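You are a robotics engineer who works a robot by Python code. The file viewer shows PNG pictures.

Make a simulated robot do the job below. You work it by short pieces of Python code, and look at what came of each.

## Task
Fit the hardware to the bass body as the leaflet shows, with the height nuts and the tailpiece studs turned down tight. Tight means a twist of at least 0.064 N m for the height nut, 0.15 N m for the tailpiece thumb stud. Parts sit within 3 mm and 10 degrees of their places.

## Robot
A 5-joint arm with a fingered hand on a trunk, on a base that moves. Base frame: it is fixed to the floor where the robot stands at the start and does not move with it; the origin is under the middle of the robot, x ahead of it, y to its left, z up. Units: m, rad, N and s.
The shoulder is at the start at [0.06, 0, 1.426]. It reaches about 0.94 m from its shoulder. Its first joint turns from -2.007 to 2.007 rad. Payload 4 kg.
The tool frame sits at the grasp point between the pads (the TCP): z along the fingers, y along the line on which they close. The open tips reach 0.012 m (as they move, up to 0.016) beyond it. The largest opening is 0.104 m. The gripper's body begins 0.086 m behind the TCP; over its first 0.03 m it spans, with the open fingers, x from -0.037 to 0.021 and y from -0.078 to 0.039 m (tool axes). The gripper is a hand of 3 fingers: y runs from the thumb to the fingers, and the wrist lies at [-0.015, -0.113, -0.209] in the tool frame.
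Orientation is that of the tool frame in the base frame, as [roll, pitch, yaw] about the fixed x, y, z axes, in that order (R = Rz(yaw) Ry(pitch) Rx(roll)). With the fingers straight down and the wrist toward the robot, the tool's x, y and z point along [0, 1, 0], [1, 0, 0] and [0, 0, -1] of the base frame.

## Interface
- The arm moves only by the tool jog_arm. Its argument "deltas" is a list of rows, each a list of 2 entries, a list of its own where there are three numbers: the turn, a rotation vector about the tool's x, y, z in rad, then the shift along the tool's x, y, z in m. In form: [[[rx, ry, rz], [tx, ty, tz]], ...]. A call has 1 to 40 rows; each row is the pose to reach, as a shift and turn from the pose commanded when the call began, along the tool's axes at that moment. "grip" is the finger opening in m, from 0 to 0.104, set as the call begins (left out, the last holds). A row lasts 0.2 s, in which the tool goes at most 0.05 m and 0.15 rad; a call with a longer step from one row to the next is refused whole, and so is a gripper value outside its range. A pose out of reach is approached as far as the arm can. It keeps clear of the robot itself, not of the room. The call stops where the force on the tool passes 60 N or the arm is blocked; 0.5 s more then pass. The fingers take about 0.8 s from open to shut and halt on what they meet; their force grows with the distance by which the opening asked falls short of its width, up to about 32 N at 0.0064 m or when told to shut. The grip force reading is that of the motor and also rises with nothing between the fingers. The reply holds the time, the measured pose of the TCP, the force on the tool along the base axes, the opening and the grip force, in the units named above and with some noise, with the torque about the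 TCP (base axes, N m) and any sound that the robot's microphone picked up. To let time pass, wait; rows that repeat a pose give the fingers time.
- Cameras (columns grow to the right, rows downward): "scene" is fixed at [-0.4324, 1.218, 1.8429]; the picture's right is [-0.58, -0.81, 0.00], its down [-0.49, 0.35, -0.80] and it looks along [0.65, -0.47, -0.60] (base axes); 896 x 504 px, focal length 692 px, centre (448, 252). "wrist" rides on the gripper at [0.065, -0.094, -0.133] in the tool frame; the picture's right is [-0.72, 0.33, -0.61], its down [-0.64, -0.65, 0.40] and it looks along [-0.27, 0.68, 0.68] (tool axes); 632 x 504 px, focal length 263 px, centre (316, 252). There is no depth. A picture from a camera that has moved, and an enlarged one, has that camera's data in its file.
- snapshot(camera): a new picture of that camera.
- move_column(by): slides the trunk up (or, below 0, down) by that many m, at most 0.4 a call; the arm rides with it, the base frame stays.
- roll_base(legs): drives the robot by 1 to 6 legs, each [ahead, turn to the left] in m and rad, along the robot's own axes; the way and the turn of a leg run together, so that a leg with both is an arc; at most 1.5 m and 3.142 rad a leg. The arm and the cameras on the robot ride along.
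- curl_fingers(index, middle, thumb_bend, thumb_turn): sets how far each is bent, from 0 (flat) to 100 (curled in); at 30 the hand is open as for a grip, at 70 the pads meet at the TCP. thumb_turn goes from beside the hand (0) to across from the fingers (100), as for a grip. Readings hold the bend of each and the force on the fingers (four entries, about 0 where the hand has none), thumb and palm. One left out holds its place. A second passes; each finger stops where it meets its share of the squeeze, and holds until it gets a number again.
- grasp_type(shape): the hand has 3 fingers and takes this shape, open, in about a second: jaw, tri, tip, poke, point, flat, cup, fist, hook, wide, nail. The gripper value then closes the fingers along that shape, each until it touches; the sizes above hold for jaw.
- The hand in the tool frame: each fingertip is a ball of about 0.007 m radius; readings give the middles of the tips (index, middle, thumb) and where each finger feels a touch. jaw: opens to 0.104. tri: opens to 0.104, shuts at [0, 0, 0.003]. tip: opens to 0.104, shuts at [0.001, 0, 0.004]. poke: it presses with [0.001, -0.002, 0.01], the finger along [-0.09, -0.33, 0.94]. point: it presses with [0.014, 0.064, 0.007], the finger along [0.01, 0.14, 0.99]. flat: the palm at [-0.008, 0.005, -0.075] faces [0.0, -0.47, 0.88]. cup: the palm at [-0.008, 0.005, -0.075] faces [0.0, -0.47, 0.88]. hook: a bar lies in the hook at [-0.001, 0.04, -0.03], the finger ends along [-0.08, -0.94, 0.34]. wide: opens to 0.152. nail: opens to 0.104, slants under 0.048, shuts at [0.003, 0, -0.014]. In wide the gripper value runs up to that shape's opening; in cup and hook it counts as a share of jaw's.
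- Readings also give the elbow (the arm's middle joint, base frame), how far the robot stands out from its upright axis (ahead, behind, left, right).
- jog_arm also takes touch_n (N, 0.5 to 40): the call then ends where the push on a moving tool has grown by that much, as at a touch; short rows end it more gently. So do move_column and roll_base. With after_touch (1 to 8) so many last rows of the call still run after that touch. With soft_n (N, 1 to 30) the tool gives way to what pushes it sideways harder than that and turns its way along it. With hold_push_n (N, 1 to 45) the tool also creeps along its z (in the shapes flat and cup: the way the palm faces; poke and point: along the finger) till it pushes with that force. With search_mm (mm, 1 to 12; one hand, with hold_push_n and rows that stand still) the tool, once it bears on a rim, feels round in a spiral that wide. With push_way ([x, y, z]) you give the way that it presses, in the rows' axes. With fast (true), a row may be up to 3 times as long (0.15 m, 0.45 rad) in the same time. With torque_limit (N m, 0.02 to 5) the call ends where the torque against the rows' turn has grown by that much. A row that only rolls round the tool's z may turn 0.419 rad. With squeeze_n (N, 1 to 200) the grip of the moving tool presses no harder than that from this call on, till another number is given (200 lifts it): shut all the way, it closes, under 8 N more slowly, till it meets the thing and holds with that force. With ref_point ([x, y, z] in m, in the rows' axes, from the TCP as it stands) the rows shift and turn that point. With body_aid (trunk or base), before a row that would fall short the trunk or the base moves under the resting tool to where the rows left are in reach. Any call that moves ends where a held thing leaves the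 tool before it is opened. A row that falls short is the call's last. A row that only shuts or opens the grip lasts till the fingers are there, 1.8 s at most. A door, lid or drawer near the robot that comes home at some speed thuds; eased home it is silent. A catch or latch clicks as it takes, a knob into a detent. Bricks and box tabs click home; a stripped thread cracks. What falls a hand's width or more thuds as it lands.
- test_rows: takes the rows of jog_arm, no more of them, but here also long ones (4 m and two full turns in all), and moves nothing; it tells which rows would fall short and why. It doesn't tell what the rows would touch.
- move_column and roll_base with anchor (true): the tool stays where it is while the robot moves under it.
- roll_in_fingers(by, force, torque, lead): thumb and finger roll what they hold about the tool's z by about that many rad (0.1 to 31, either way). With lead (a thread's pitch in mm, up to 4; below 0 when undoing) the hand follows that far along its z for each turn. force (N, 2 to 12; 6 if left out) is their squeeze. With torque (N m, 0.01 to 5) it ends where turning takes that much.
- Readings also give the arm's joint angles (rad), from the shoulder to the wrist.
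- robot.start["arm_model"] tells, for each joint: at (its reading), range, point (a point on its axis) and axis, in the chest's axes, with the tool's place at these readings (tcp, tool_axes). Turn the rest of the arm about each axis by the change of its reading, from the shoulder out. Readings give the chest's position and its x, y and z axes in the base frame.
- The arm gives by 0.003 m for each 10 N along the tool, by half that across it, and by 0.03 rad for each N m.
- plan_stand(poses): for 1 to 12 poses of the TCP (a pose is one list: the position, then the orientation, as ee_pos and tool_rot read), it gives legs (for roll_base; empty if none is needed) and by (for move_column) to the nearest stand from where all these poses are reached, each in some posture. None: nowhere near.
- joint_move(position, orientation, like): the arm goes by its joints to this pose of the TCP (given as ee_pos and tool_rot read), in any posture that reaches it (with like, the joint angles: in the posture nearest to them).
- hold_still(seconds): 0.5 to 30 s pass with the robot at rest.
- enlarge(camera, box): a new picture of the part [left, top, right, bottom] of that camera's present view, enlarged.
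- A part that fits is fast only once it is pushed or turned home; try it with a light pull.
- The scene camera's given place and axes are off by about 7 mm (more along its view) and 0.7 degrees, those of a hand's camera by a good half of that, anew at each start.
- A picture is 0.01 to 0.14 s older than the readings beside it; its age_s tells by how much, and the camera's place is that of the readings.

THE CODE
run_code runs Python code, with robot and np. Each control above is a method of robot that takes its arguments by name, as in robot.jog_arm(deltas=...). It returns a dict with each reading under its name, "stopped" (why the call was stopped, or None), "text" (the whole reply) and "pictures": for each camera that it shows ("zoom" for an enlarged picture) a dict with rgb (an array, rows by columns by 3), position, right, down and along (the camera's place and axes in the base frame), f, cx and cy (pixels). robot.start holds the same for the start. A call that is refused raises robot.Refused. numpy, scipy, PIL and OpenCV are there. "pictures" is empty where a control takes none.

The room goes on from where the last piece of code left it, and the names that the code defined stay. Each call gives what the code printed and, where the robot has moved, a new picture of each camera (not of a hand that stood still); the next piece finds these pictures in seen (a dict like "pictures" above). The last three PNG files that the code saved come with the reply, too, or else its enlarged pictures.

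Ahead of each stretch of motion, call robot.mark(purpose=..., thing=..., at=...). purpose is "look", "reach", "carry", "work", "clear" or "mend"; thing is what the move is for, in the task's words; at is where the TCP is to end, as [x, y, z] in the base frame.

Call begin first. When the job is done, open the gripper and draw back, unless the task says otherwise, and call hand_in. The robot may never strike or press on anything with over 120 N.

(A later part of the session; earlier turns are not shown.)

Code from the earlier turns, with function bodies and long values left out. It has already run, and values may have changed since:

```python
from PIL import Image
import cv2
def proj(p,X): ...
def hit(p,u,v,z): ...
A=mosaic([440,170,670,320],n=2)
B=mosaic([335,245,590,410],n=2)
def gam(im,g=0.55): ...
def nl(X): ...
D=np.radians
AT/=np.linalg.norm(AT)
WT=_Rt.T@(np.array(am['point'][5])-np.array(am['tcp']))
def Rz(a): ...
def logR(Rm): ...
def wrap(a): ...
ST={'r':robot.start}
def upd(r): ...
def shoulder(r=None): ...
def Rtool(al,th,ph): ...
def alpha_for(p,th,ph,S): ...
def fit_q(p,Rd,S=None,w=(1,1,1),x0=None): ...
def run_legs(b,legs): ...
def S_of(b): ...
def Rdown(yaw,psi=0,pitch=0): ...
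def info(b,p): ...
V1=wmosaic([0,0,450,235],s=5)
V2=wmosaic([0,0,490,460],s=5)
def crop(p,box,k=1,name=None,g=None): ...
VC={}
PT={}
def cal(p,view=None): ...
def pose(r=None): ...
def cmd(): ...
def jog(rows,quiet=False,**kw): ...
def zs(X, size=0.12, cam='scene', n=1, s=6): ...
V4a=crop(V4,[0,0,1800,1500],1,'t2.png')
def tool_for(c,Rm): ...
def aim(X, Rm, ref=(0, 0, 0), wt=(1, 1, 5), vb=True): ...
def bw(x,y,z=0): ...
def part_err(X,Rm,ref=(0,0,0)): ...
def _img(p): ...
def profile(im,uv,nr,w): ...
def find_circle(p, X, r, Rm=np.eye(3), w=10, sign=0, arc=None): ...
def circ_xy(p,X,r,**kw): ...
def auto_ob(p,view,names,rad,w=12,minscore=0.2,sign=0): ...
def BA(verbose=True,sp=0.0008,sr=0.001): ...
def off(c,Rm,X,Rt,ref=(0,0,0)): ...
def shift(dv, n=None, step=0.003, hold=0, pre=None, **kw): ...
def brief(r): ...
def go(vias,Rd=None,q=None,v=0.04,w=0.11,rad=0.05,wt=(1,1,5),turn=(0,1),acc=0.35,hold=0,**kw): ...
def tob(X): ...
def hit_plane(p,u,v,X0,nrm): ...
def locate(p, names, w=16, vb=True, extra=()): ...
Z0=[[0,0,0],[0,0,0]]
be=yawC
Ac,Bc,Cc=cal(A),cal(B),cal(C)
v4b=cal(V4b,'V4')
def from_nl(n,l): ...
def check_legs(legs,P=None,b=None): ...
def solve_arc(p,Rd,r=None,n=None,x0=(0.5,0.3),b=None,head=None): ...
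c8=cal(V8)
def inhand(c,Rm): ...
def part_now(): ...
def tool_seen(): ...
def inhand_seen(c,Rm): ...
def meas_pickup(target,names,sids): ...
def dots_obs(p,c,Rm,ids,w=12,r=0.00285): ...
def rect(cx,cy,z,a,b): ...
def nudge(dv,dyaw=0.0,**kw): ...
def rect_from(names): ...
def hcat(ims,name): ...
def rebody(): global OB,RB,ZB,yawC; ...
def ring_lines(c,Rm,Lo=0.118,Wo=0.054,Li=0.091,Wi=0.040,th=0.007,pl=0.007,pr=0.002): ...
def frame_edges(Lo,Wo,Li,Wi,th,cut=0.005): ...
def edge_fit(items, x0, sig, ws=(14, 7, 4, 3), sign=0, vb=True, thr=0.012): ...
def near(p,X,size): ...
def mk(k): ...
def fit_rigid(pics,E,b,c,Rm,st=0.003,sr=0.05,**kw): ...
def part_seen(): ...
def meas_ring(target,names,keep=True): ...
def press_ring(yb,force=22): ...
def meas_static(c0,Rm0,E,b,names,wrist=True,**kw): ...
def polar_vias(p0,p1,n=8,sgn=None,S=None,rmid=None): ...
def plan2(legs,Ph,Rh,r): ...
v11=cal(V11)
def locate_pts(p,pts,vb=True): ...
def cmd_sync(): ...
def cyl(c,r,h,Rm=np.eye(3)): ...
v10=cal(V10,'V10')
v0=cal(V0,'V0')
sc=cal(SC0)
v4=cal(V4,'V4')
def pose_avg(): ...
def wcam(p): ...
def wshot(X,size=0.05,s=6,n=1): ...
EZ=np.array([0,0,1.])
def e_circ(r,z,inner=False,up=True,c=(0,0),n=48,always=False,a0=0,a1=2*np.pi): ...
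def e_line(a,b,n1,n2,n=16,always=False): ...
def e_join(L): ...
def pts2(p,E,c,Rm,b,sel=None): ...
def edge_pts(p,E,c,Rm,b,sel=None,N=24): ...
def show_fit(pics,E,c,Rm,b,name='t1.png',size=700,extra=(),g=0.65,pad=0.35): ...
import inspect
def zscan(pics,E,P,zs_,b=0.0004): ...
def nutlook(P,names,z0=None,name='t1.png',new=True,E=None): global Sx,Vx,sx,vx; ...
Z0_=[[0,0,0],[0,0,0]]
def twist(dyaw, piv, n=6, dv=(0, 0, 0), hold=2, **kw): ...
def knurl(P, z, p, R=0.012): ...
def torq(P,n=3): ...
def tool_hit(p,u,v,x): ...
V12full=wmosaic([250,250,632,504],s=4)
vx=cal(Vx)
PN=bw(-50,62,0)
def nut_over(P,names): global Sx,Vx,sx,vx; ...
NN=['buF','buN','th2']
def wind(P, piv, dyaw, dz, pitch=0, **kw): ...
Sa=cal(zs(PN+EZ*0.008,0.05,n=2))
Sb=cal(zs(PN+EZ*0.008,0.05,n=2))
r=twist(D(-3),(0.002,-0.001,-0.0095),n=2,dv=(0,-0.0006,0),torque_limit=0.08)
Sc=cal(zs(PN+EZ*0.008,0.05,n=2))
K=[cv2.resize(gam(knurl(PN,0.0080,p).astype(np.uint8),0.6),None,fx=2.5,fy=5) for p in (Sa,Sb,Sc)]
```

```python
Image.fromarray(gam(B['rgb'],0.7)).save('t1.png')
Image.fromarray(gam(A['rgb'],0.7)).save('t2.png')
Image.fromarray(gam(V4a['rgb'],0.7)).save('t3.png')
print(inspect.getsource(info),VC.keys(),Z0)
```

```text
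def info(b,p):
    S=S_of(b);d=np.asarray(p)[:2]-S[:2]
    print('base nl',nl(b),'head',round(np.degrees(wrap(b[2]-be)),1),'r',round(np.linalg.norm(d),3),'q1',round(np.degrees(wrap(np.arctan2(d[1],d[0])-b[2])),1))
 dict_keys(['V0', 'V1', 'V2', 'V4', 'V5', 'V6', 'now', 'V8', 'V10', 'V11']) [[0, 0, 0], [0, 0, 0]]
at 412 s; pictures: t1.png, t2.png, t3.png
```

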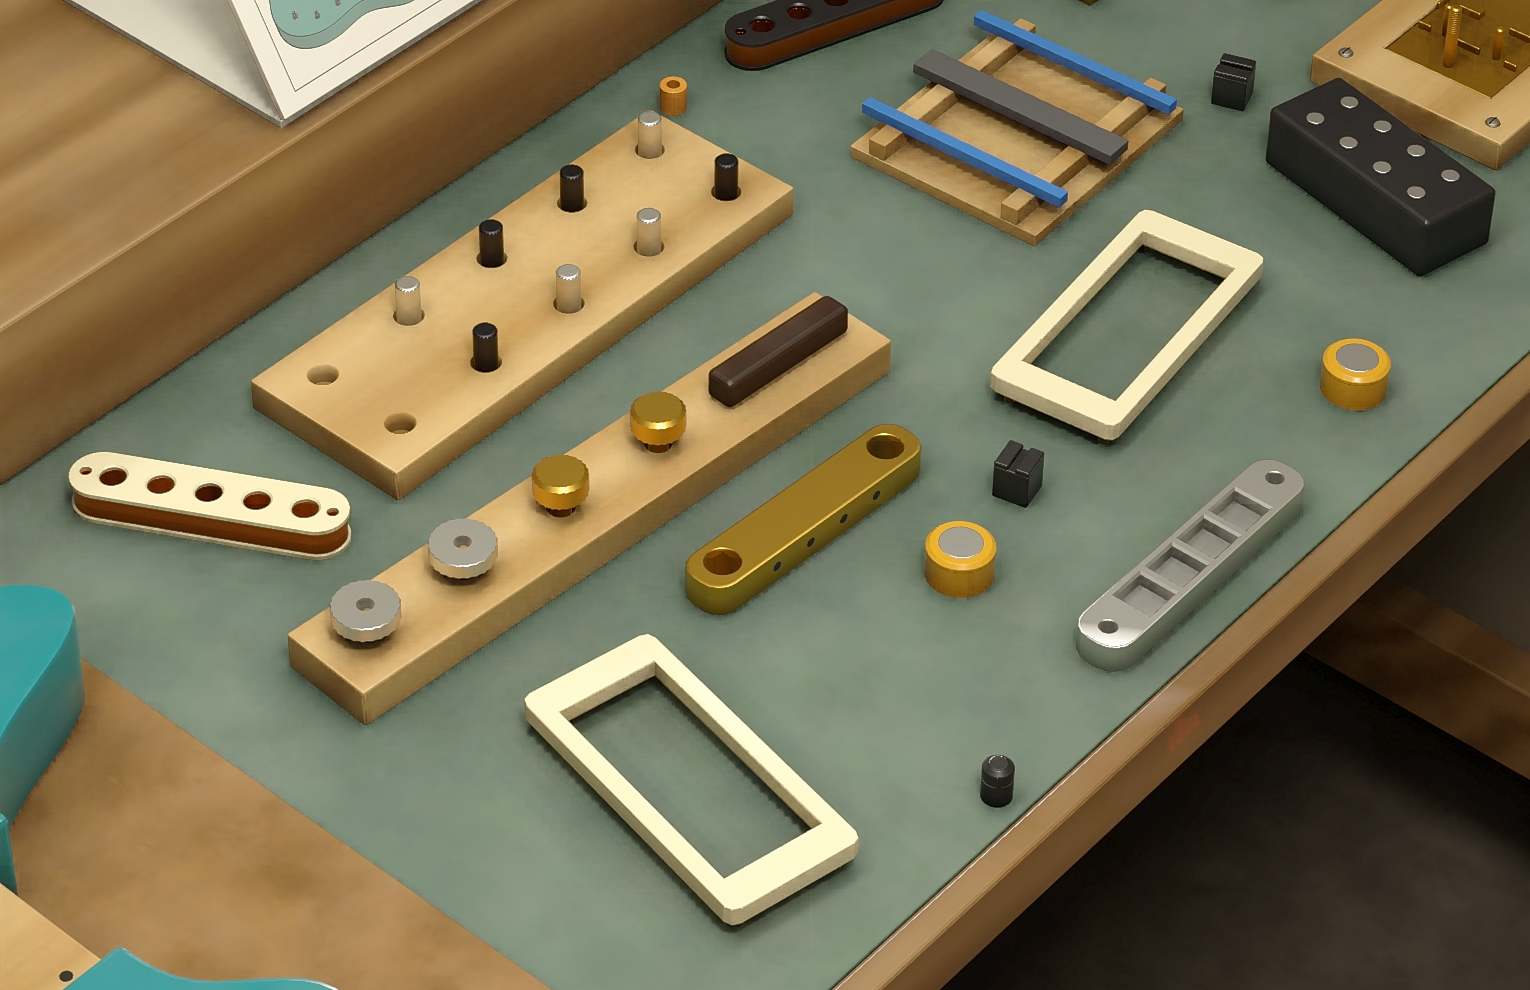

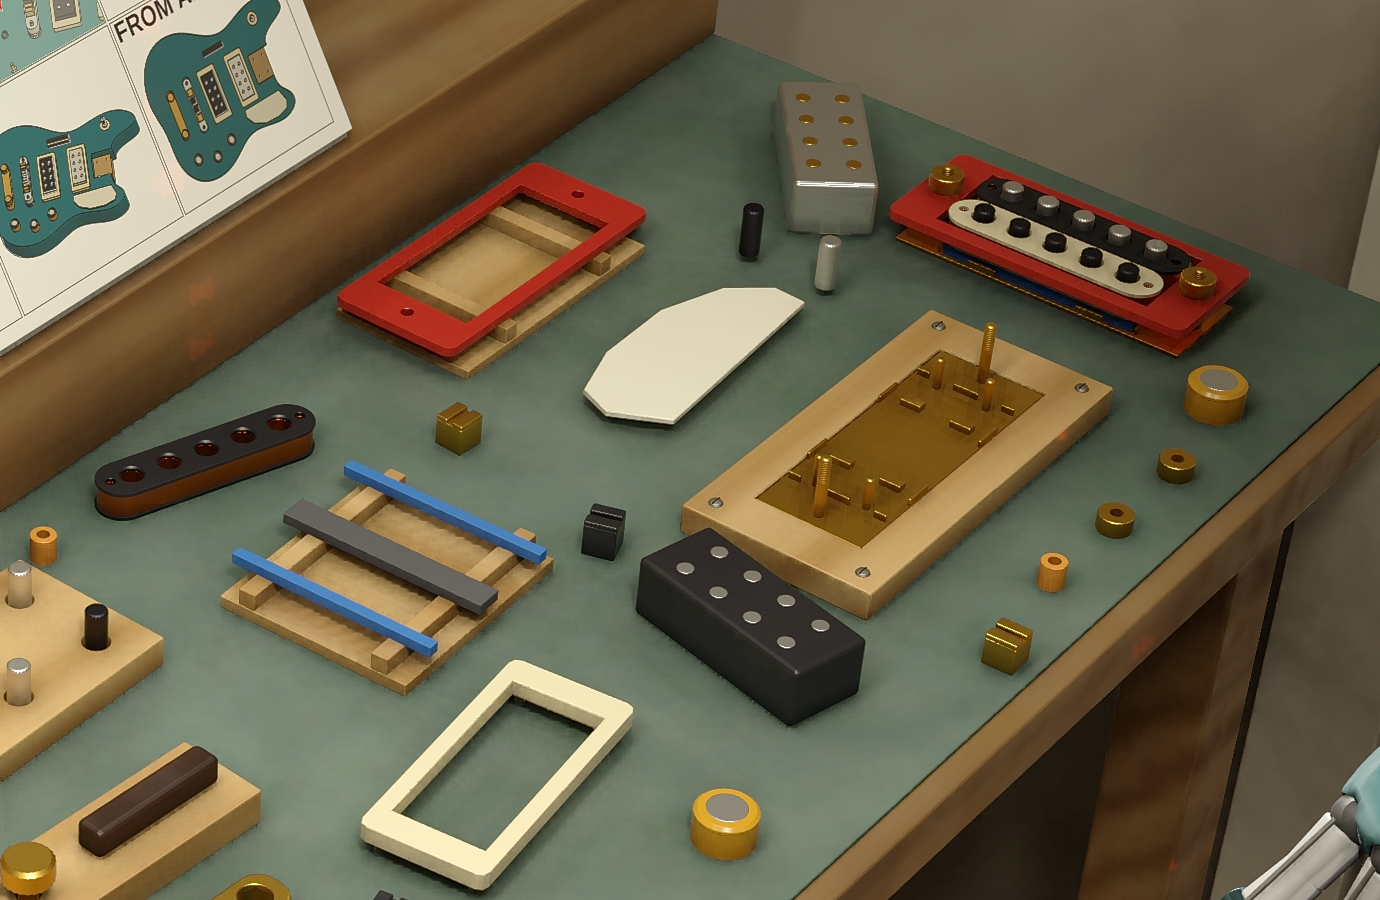

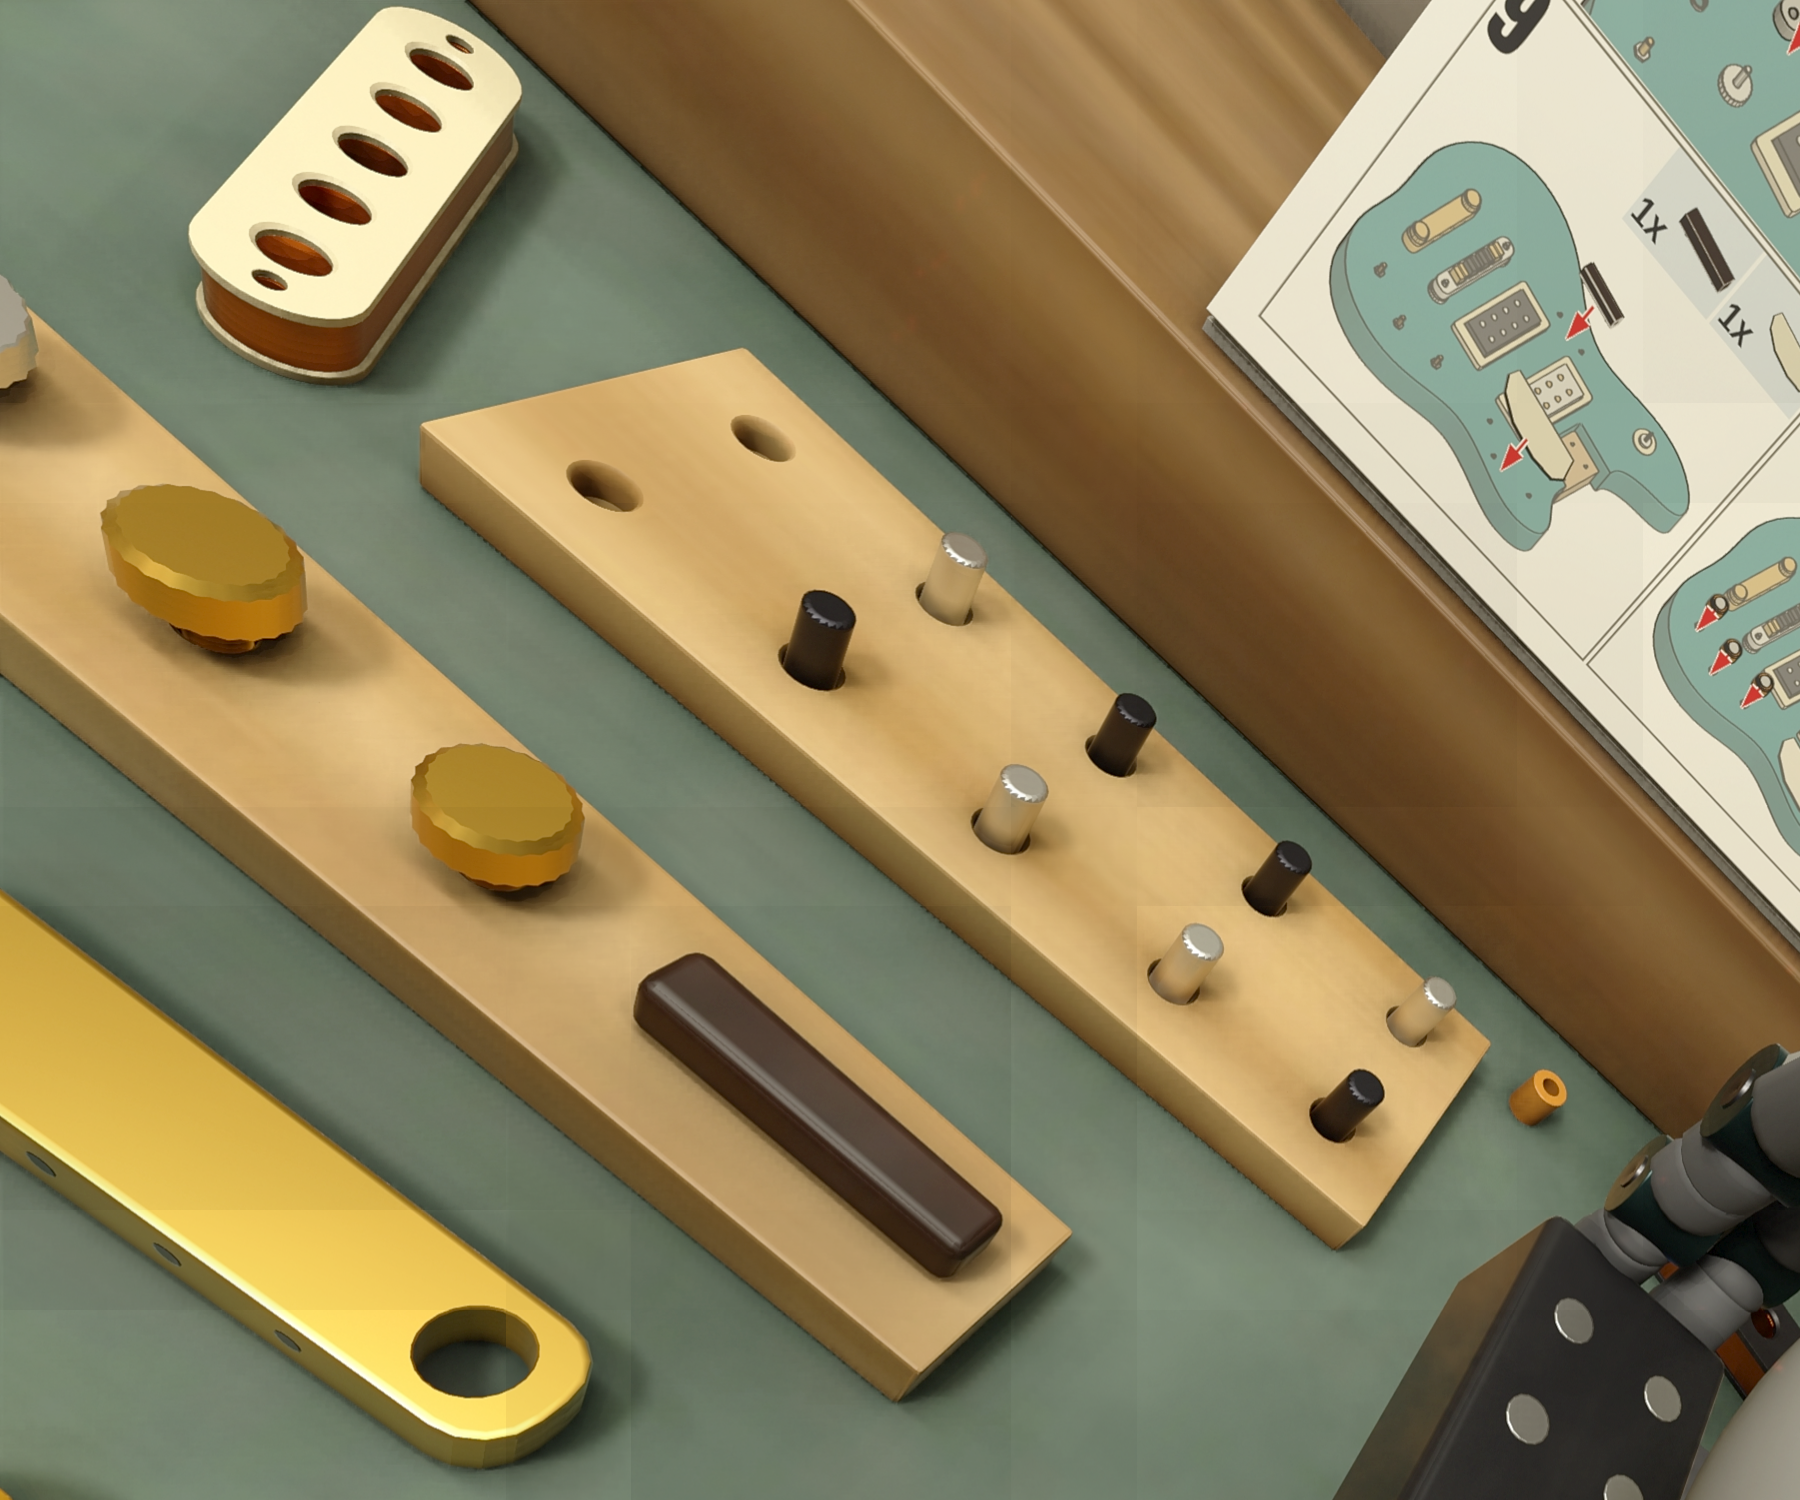

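```python
PICS={'B':Bc,'sc':sc,'v0':v0,'v1':cal(V1,'V1'),'v2':cal(V2,'V2'),'v4':v4,'v10':v10,'v11':v11,'v12':cal(V12full)}
def views(X,size,names=None,out=600,name='t1.png',g=0.7,lines=(),ncol=3):
    ims=[];N=[]
    for k,p in PICS.items():
        if names and k not in names: continue
        if (X-p['position'])@p['along']<0.02: continue
        u,v=proj(p,X);H,W=p['rgb'].shape[:2]
        if not(0<u<W and 0<v<H): continue
        h=size*p['f']/((X-p['position'])@p['along']);q=crop(p,[u-h,v-h,u+h,v+h],out/(2*h),g=g);im=np.zeros((out,out,3),np.uint8);a=np.ascontiguousarray(q['rgb'][:out,:out]).copy()
        for l in lines: cv2.polylines(a,[np.round((proj(q,l)-0.5)*16).astype(np.int32)],False,(255,0,0),1,cv2.LINE_AA,4)
        im[:a.shape[0],:a.shape[1]]=a;cv2.putText(im,k,(5,20),0,0.7,(255,255,0),2);ims.append(im);N.append(k)
    while len(ims)%ncol and len(ims)>ncol: ims.append(np.zeros_like(ims[0]))
    Image.fromarray(np.vstack([np.hstack(ims[i:i+ncol]) for i in range(0,len(ims),ncol)])).save(name);print(N)
BC=(PT['brL']+PT['brR'])/2;print(BC,nl(BC))
views(BC,0.07,names=['B','v0','v1','v2','v4','v10','v11','v12'])
```

```text
[0.3437 0.4584 0.8312] [0.4439 0.3621]
['B', 'v0', 'v1', 'v10']
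at 412 s; pictures: t1.png
```

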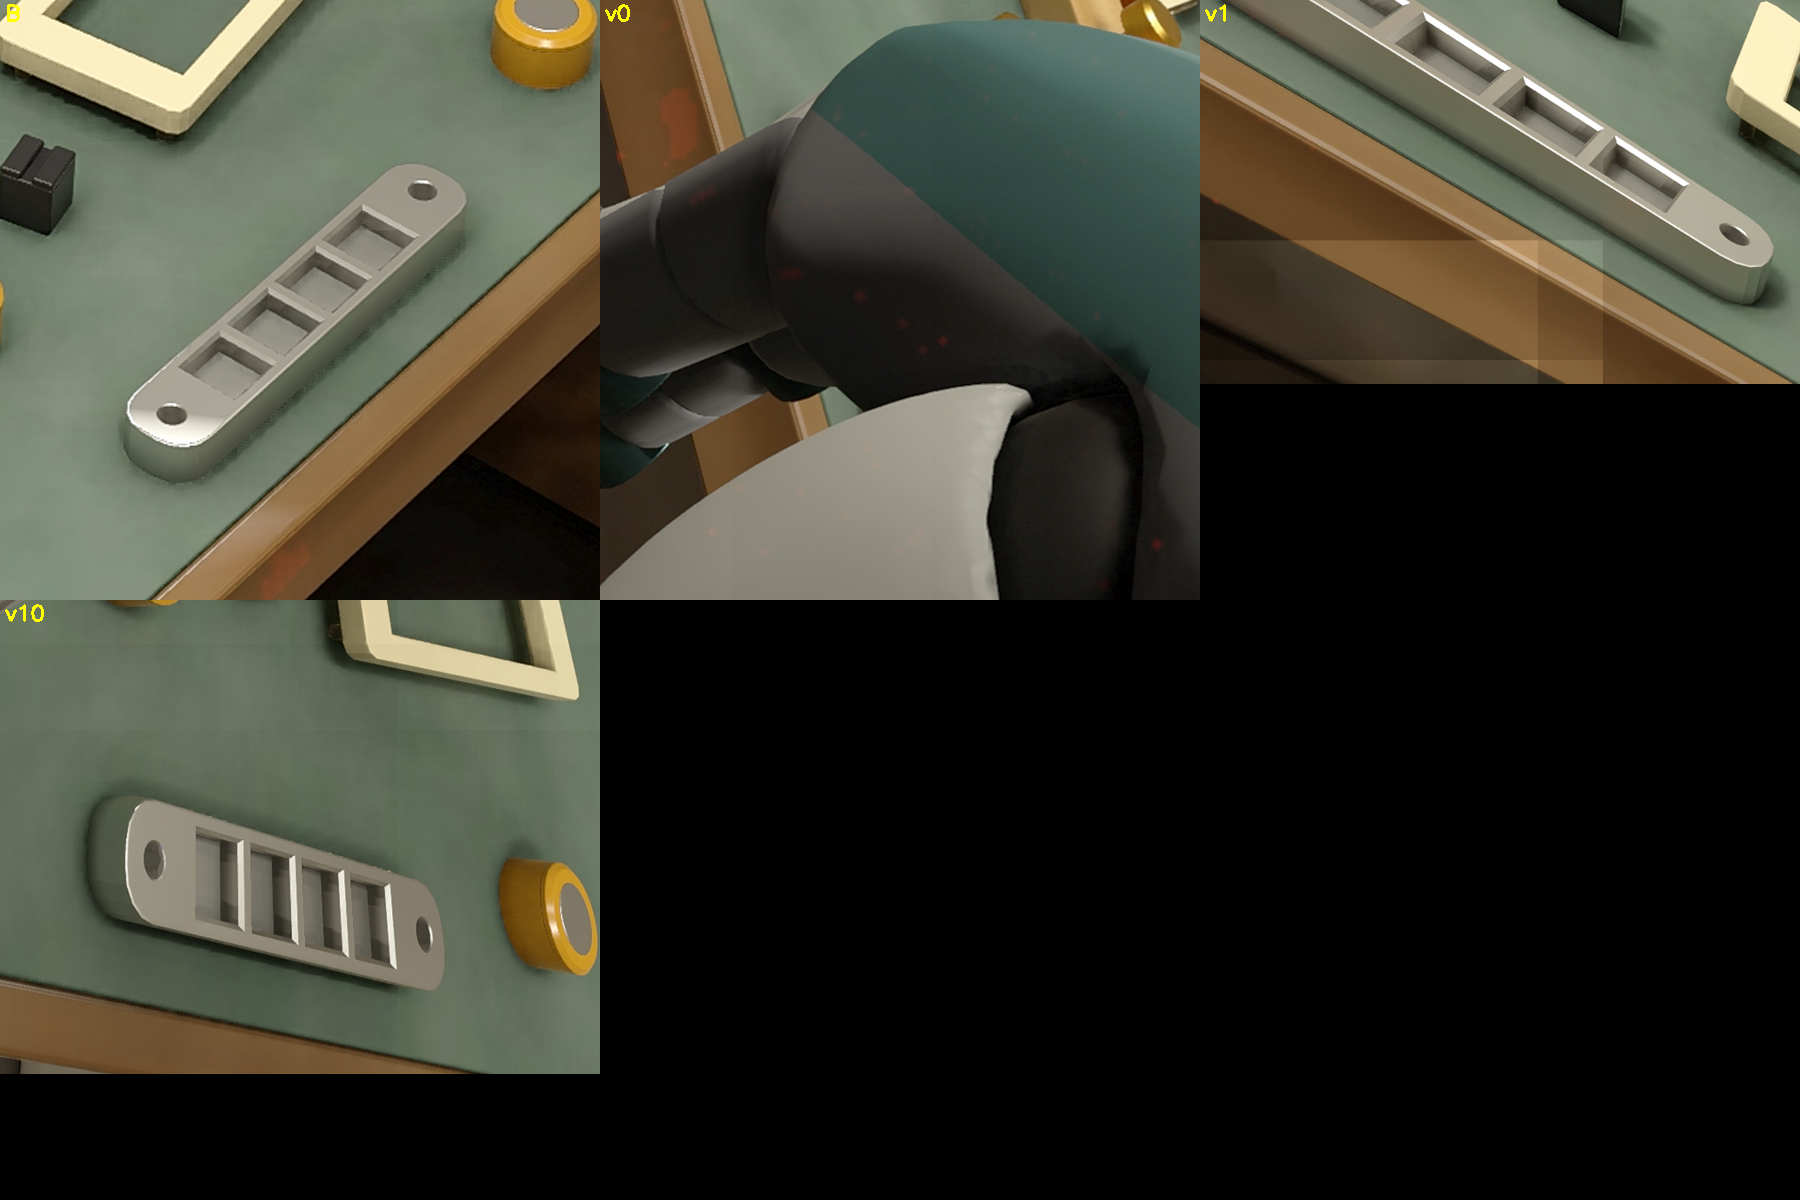

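```python
def ortho(p,c,Rm,w,h,k=12,g=0.7,grid=0.005):
    xs=(np.arange(int(w*1000*k))+0.5)/k/1000-w/2;ys=h/2-(np.arange(int(h*1000*k))+0.5)/k/1000
    X=c+xs[None,:,None]*Rm[:,0]+ys[:,None,None]*Rm[:,1]
    uv=proj(p,X.reshape(-1,3)).reshape(len(ys),len(xs),2).astype(np.float32)-0.5
    im=np.ascontiguousarray(gam(cv2.remap(p['rgb'],uv[...,0],uv[...,1],cv2.INTER_CUBIC),g))
    if grid:
        for x in np.arange(-round(w/2/grid),round(w/2/grid)+1)*grid:
            for y in np.arange(-round(h/2/grid),round(h/2/grid)+1)*grid:
                cv2.circle(im,(int((x+w/2)*1000*k),int((h/2-y)*1000*k)),2 if abs(x)>1e-9 and abs(y)>1e-9 else 3,(255,0,0),-1)
    return im
d=PT['brL']-PT['brR'];yb=np.arctan2(d[1],d[0]);print(np.degrees(yb-be),np.linalg.norm(d))
Image.fromarray(np.vstack([ortho(PICS[k],BC,Rz(yb),0.13,0.04,k=14) for k in('B','v1','v10')])).save('t1.png')
```

```text
90.05464420683852 0.10036503443198301
at 412 s; pictures: t1.png
```

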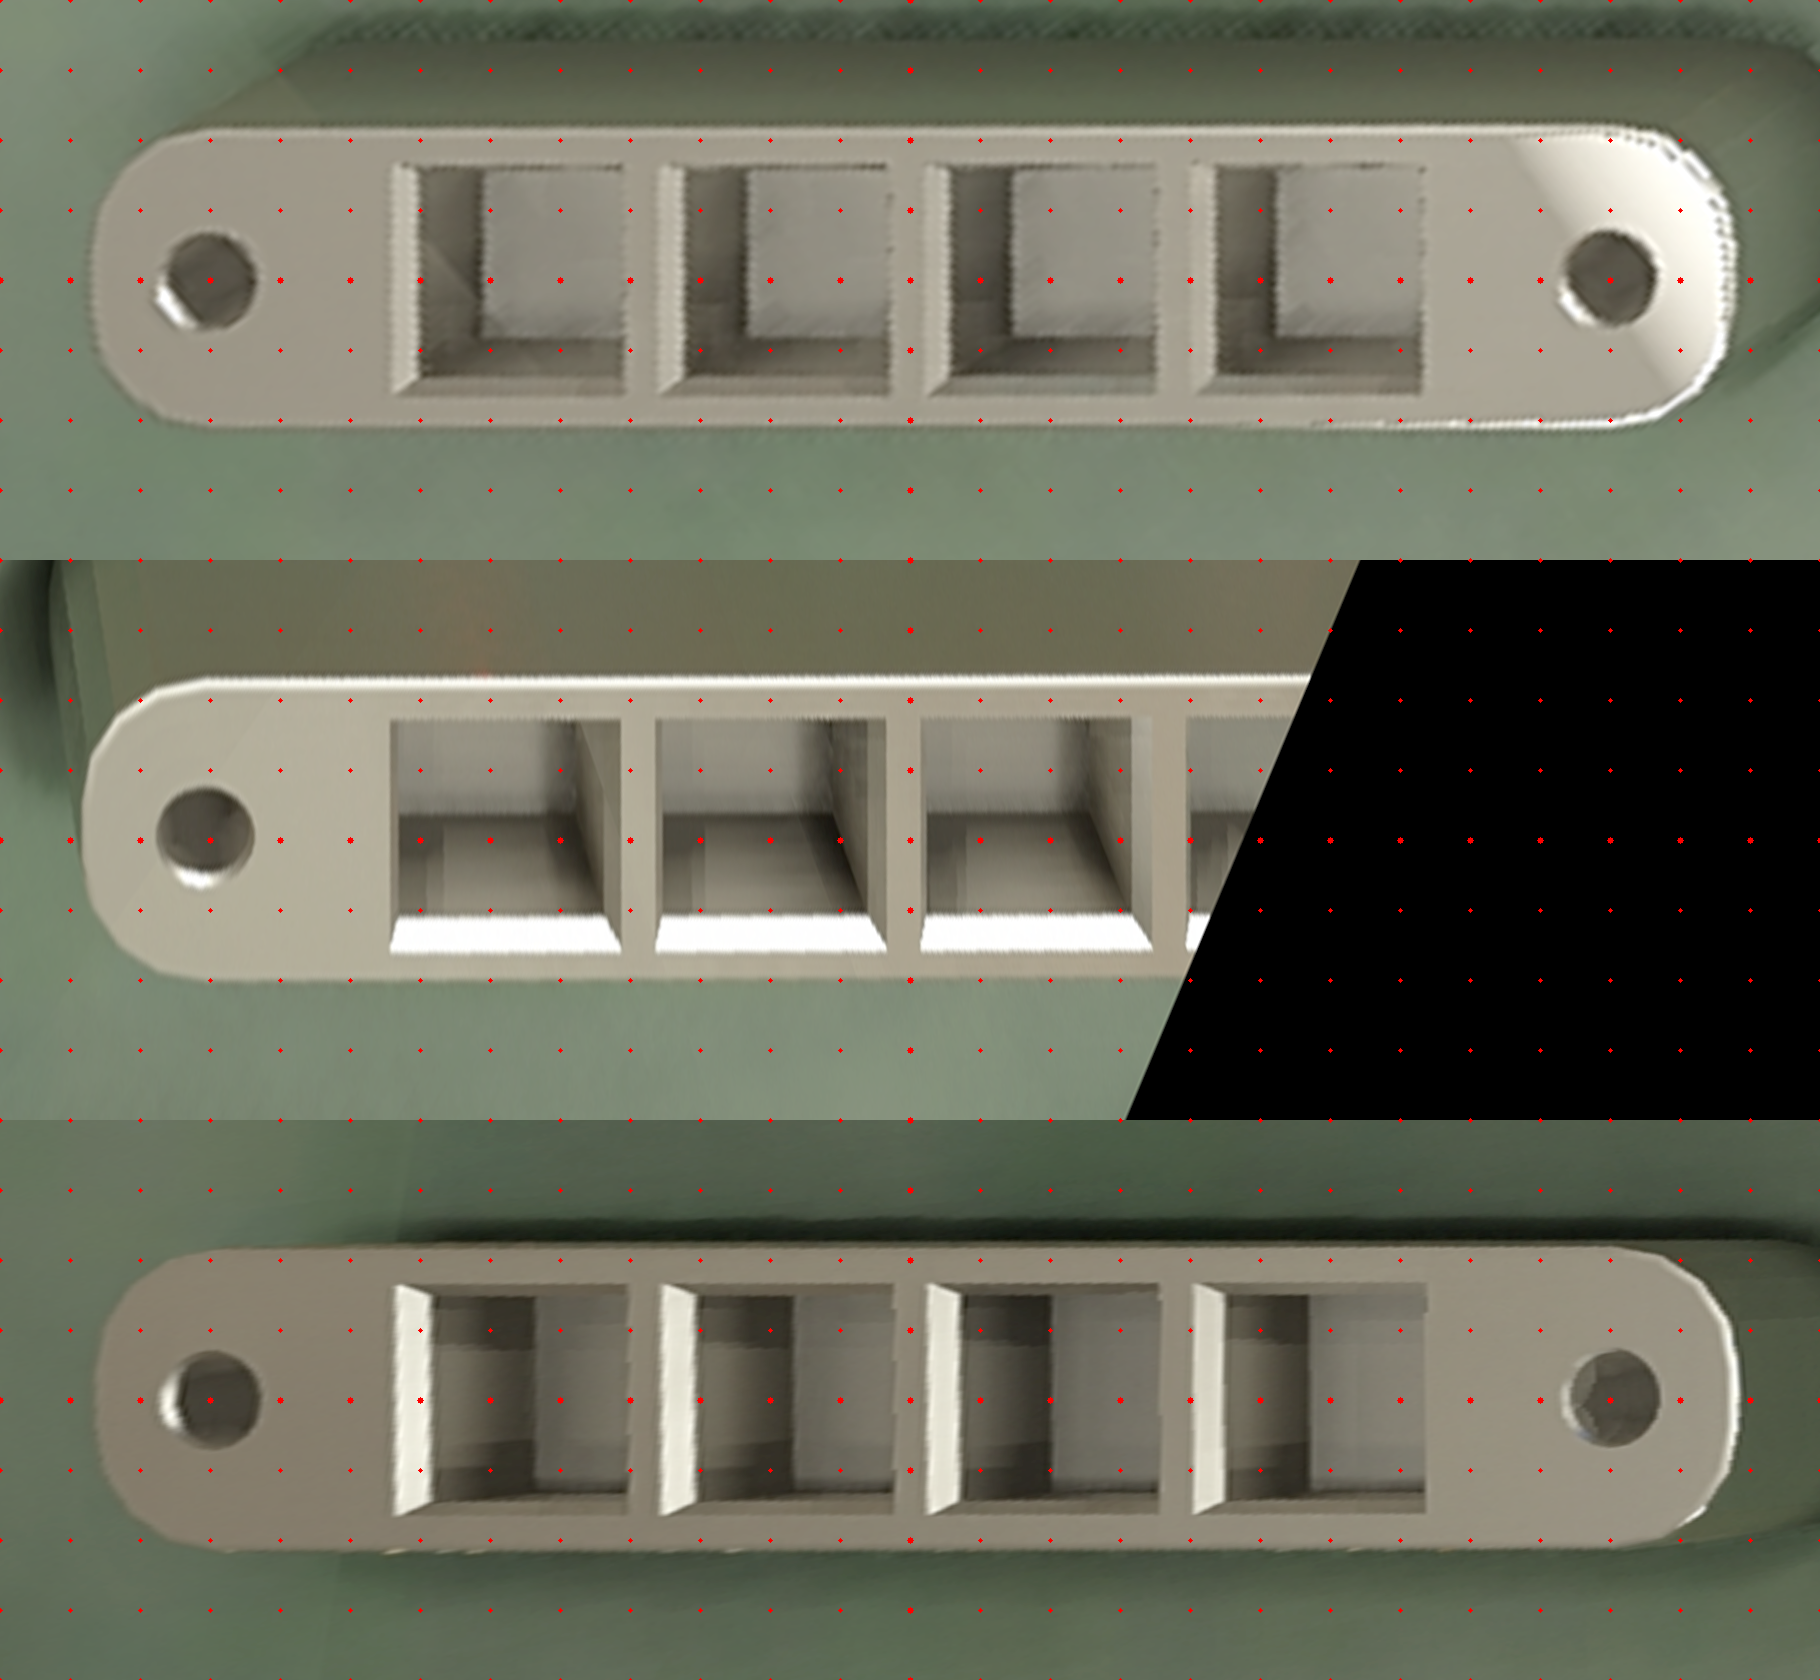

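```python
ZT=0.8193
SD={'b1':hit(Bc,1019,458,ZT+0.016),'b2':hit(Ac,605,517,ZT+0.016),'g1':hit(Ac,1009,633,ZT+0.016),'g2':hit(Ac,459,415,ZT+0.016)}
PICS['A']=Ac;PICS['v4b']=v4b;PICS['c8']=c8
rows=[]
for k,X in SD.items():
    print(k,X,nl(X));views(X-EZ*0.008,0.018,names=['sc','v0','v1','v2','v4','v10','v11','v12','c8'],out=280,ncol=7,name='t0.png')
    im=np.array(Image.open('t0.png'));o=np.zeros((280,1960,3),np.uint8);o[:,:min(1960,im.shape[1])]=im[:280,:1960];rows.append(o)
Image.fromarray(np.vstack(rows)).save('t1.png')
```

```text
b1 [0.4129 0.4817 0.8353] [0.5167 0.3681]
['sc', 'v0', 'v4', 'v10', 'v11', 'v12']
b2 [0.5469 0.2642 0.8353] [0.5944 0.1248]
['sc', 'v0', 'v1', 'v2', 'v4', 'v10', 'v11', 'v12']
g1 [0.4001 0.1842 0.8353] [0.4327 0.0825]
['sc', 'v0', 'v1', 'v2', 'v11', 'v12']
g2 [0.6357 0.2678 0.8353] [0.6814 0.1068]
['sc', 'v0', 'v1', 'v2', 'v4', 'v10', 'v11', 'v12']
at 412 s; pictures: t0.png, t1.png
```

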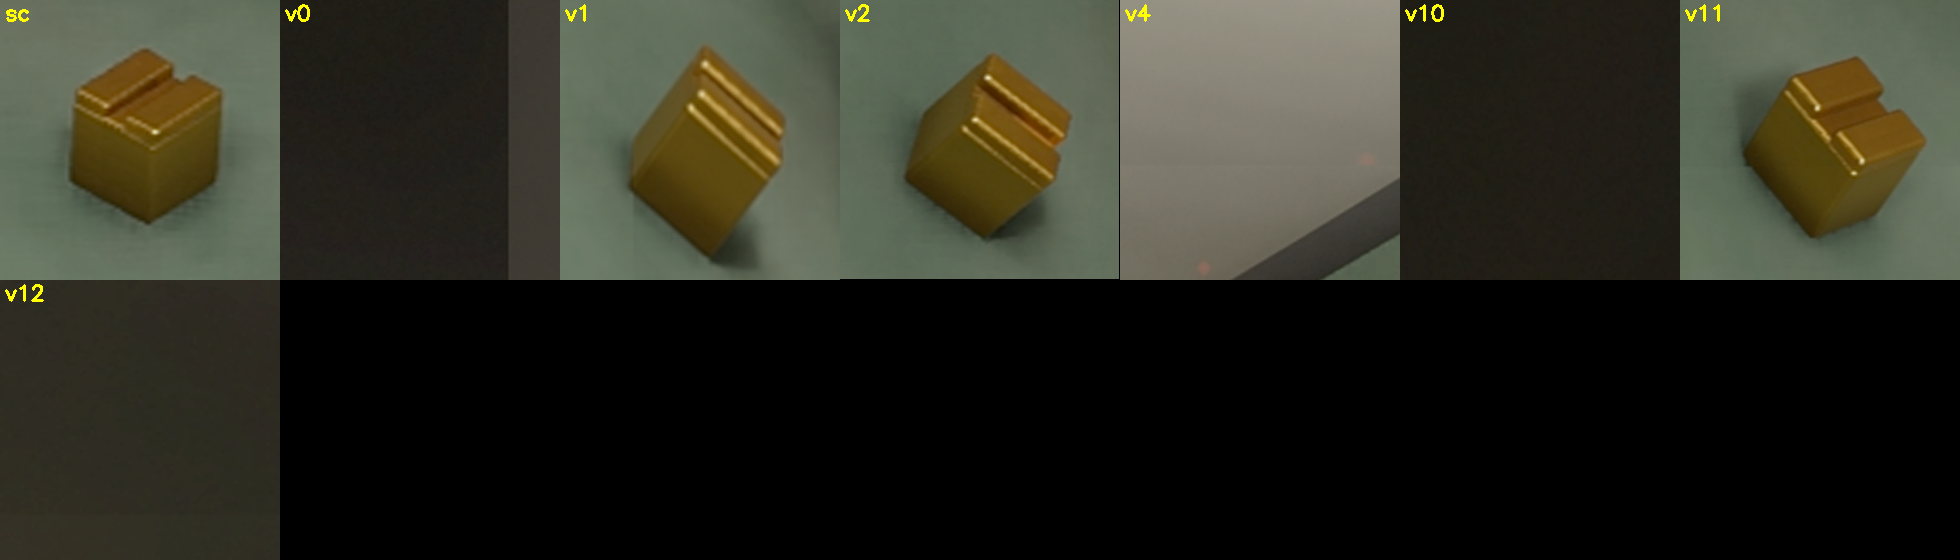

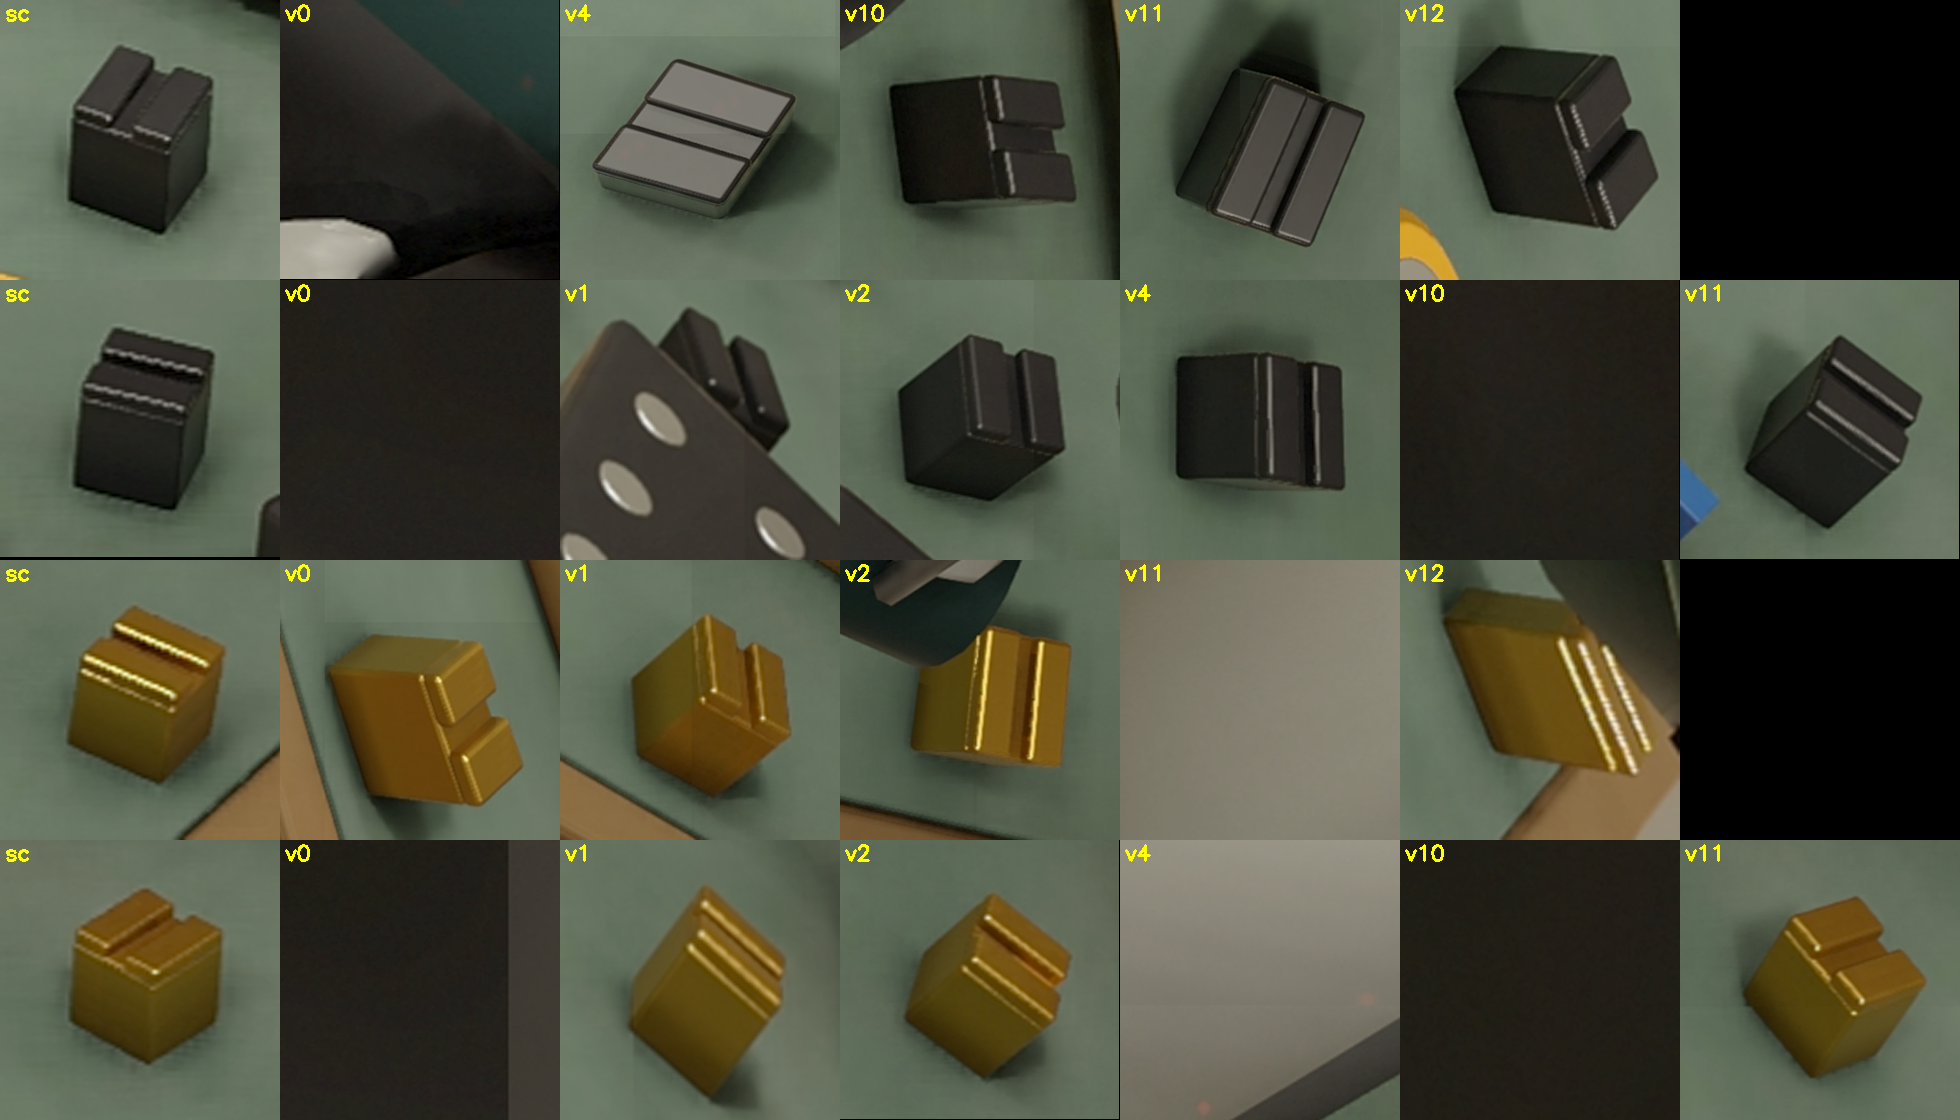

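```python
ex,ey,ez=np.eye(3)
def saddleE(W=0.014,L=0.014,H=0.016,cut=0.0015):
    # origin at the top's middle, groove along y
    E=[]
    for s in(1,-1):
        E.append(e_line([s*W/2,-L/2+cut,0],[s*W/2,L/2-cut,0],s*ex,ez,10));E.append(e_line([s*W/2,-L/2+cut,-H],[s*W/2,L/2-cut,-H],s*ex,-ez,10))
        E.append(e_line([-W/2+cut,s*L/2,-H],[W/2-cut,s*L/2,-H],s*ey,-ez,10))
        for t in(1,-1):
            E.append(e_line([t*0.003,s*L/2,0],[t*(W/2-cut),s*L/2,0],s*ey,ez,4))
            E.append(e_line([t*W/2,s*L/2,-cut-0.002],[t*W/2,s*L/2,-H+cut],t*ex,s*ey,10))
    return e_join(E)
VS={'b1':['sc','v4','v10','v11'],'b2':['sc','v2','v4','v11'],'g1':['sc','v0','v1'],'g2':['sc','v1','v2','v11']}
G0={'b1':-65,'b2':30,'g1':18,'g2':-85}
SP={};ims=[]
for k in SD:
    best=None
    for dy in (-20,-10,0,10,20):
        y0=be+D(G0[k]+dy)-np.pi/2
        def fn(x,X=SD[k],y0=y0): return (saddleE(0.014+x[4],0.014+x[5],0.016+x[3]),X+np.array([x[0],x[1],x[3]]),Rz(y0+x[2]),0.0005)
        x=edge_fit([(PICS[n],fn) for n in VS[k]],np.zeros(6),np.array([0.002,0.002,0.3,0.002,0.001,0.001]),ws=(14,7,4,3),vb=False)
        sco=sum(((abs(((edge_pts(PICS[n],*fn(x),sel=m[3])[0]-m[0])*m[1]).sum(1))<1.5)&m[2]).sum() for n,m in zip(VS[k],ST['edgeM']))
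        if best is None or sco>best[0]: best=(sco,x,fn(x),y0+x[2])
    sco,x,(E,c,Rm,b),y=best;SP[k]=(c,y+np.pi/2)
    print(k,sco,'nl',nl(c),'groove az from normal',round(np.degrees(wrap(y+np.pi/2-be)),1),'dims',np.round((x[3:]+[0.016,0.014,0.014])*1000,2))
    show_fit([PICS[n] for n in VS[k]],E,c,Rm,b,size=300,name='t0.png');im=np.array(Image.open('t0.png'));o=np.zeros((300,1300,3),np.uint8);o[:im.shape[0],:im.shape[1]]=im[:300,:1300];ims.append(o)
Image.fromarray(np.vstack(ims)).save('t0.png')
```

```text
b1 147 nl [0.5163 0.3684] groove az from normal -78.2 dims [17.14 13.64 12.8 ]
b2 186 nl [0.5939 0.1252] groove az from normal 18.2 dims [16.76 13.65 13.66]
g1 169 nl [0.4331 0.0804] groove az from normal 2.8 dims [14.97 13.68 13.71]
g2 158 nl [0.6816 0.1051] groove az from normal -93.6 dims [12.6  13.13 13.89]
at 412 s; pictures: t0.png
```

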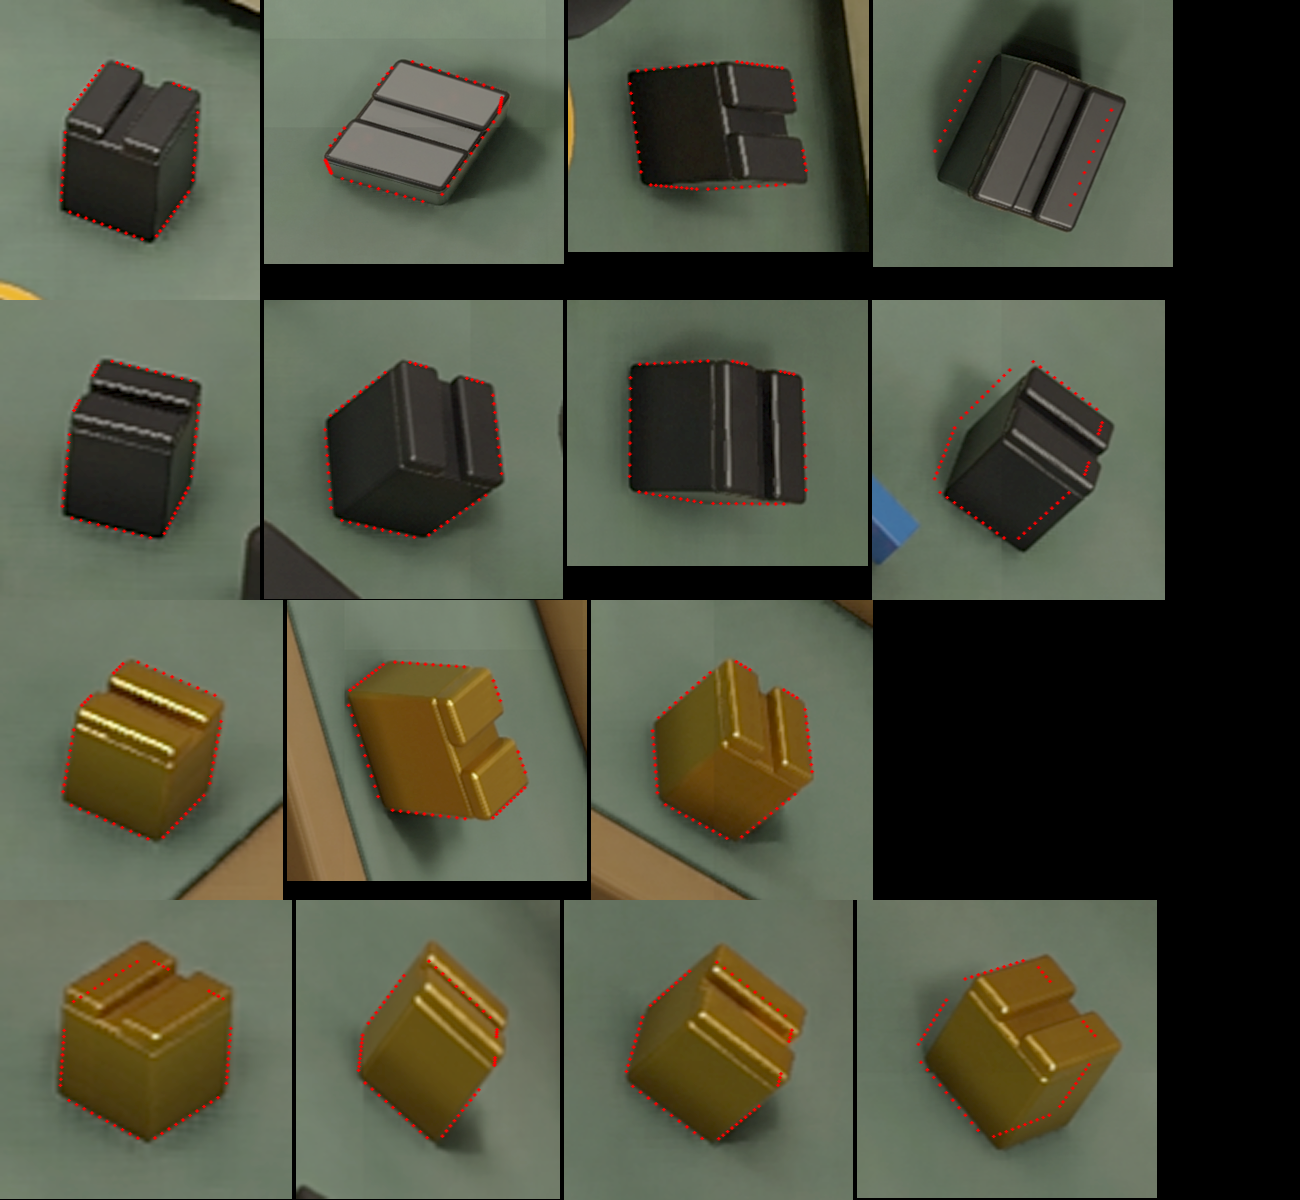

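```python
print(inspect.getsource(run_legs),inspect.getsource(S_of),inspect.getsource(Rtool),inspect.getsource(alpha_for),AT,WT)
def Rgrip(az,psi,pitch=0): return Rdown(be+D(az),D(psi),D(pitch))
for psi in(-16,16):
    a=Rgrip(0,psi)@AT;print(psi,np.degrees(np.arctan2(a[1],a[0])-be))
def test_pose(p,Rd):
    p0,Rc=cmd();t=robot.test_rows(deltas=[[logR(Rc.T@Rd).tolist(),(Rc.T@(np.asarray(p)-p0)).tolist()]]);return t['text']
```

```text
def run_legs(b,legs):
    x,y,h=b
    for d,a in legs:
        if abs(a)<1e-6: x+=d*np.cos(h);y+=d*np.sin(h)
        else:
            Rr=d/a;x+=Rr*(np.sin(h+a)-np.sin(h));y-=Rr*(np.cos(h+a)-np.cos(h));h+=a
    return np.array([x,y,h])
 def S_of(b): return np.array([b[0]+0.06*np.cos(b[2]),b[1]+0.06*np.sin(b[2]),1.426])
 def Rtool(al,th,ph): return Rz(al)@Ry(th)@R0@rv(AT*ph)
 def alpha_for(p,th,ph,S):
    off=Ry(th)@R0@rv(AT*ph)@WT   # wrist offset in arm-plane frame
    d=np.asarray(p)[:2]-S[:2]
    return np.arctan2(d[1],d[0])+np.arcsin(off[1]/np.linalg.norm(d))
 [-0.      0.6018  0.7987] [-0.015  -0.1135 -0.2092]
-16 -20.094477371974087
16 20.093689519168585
at 412 s; pictures: none, as the robot has not moved
```

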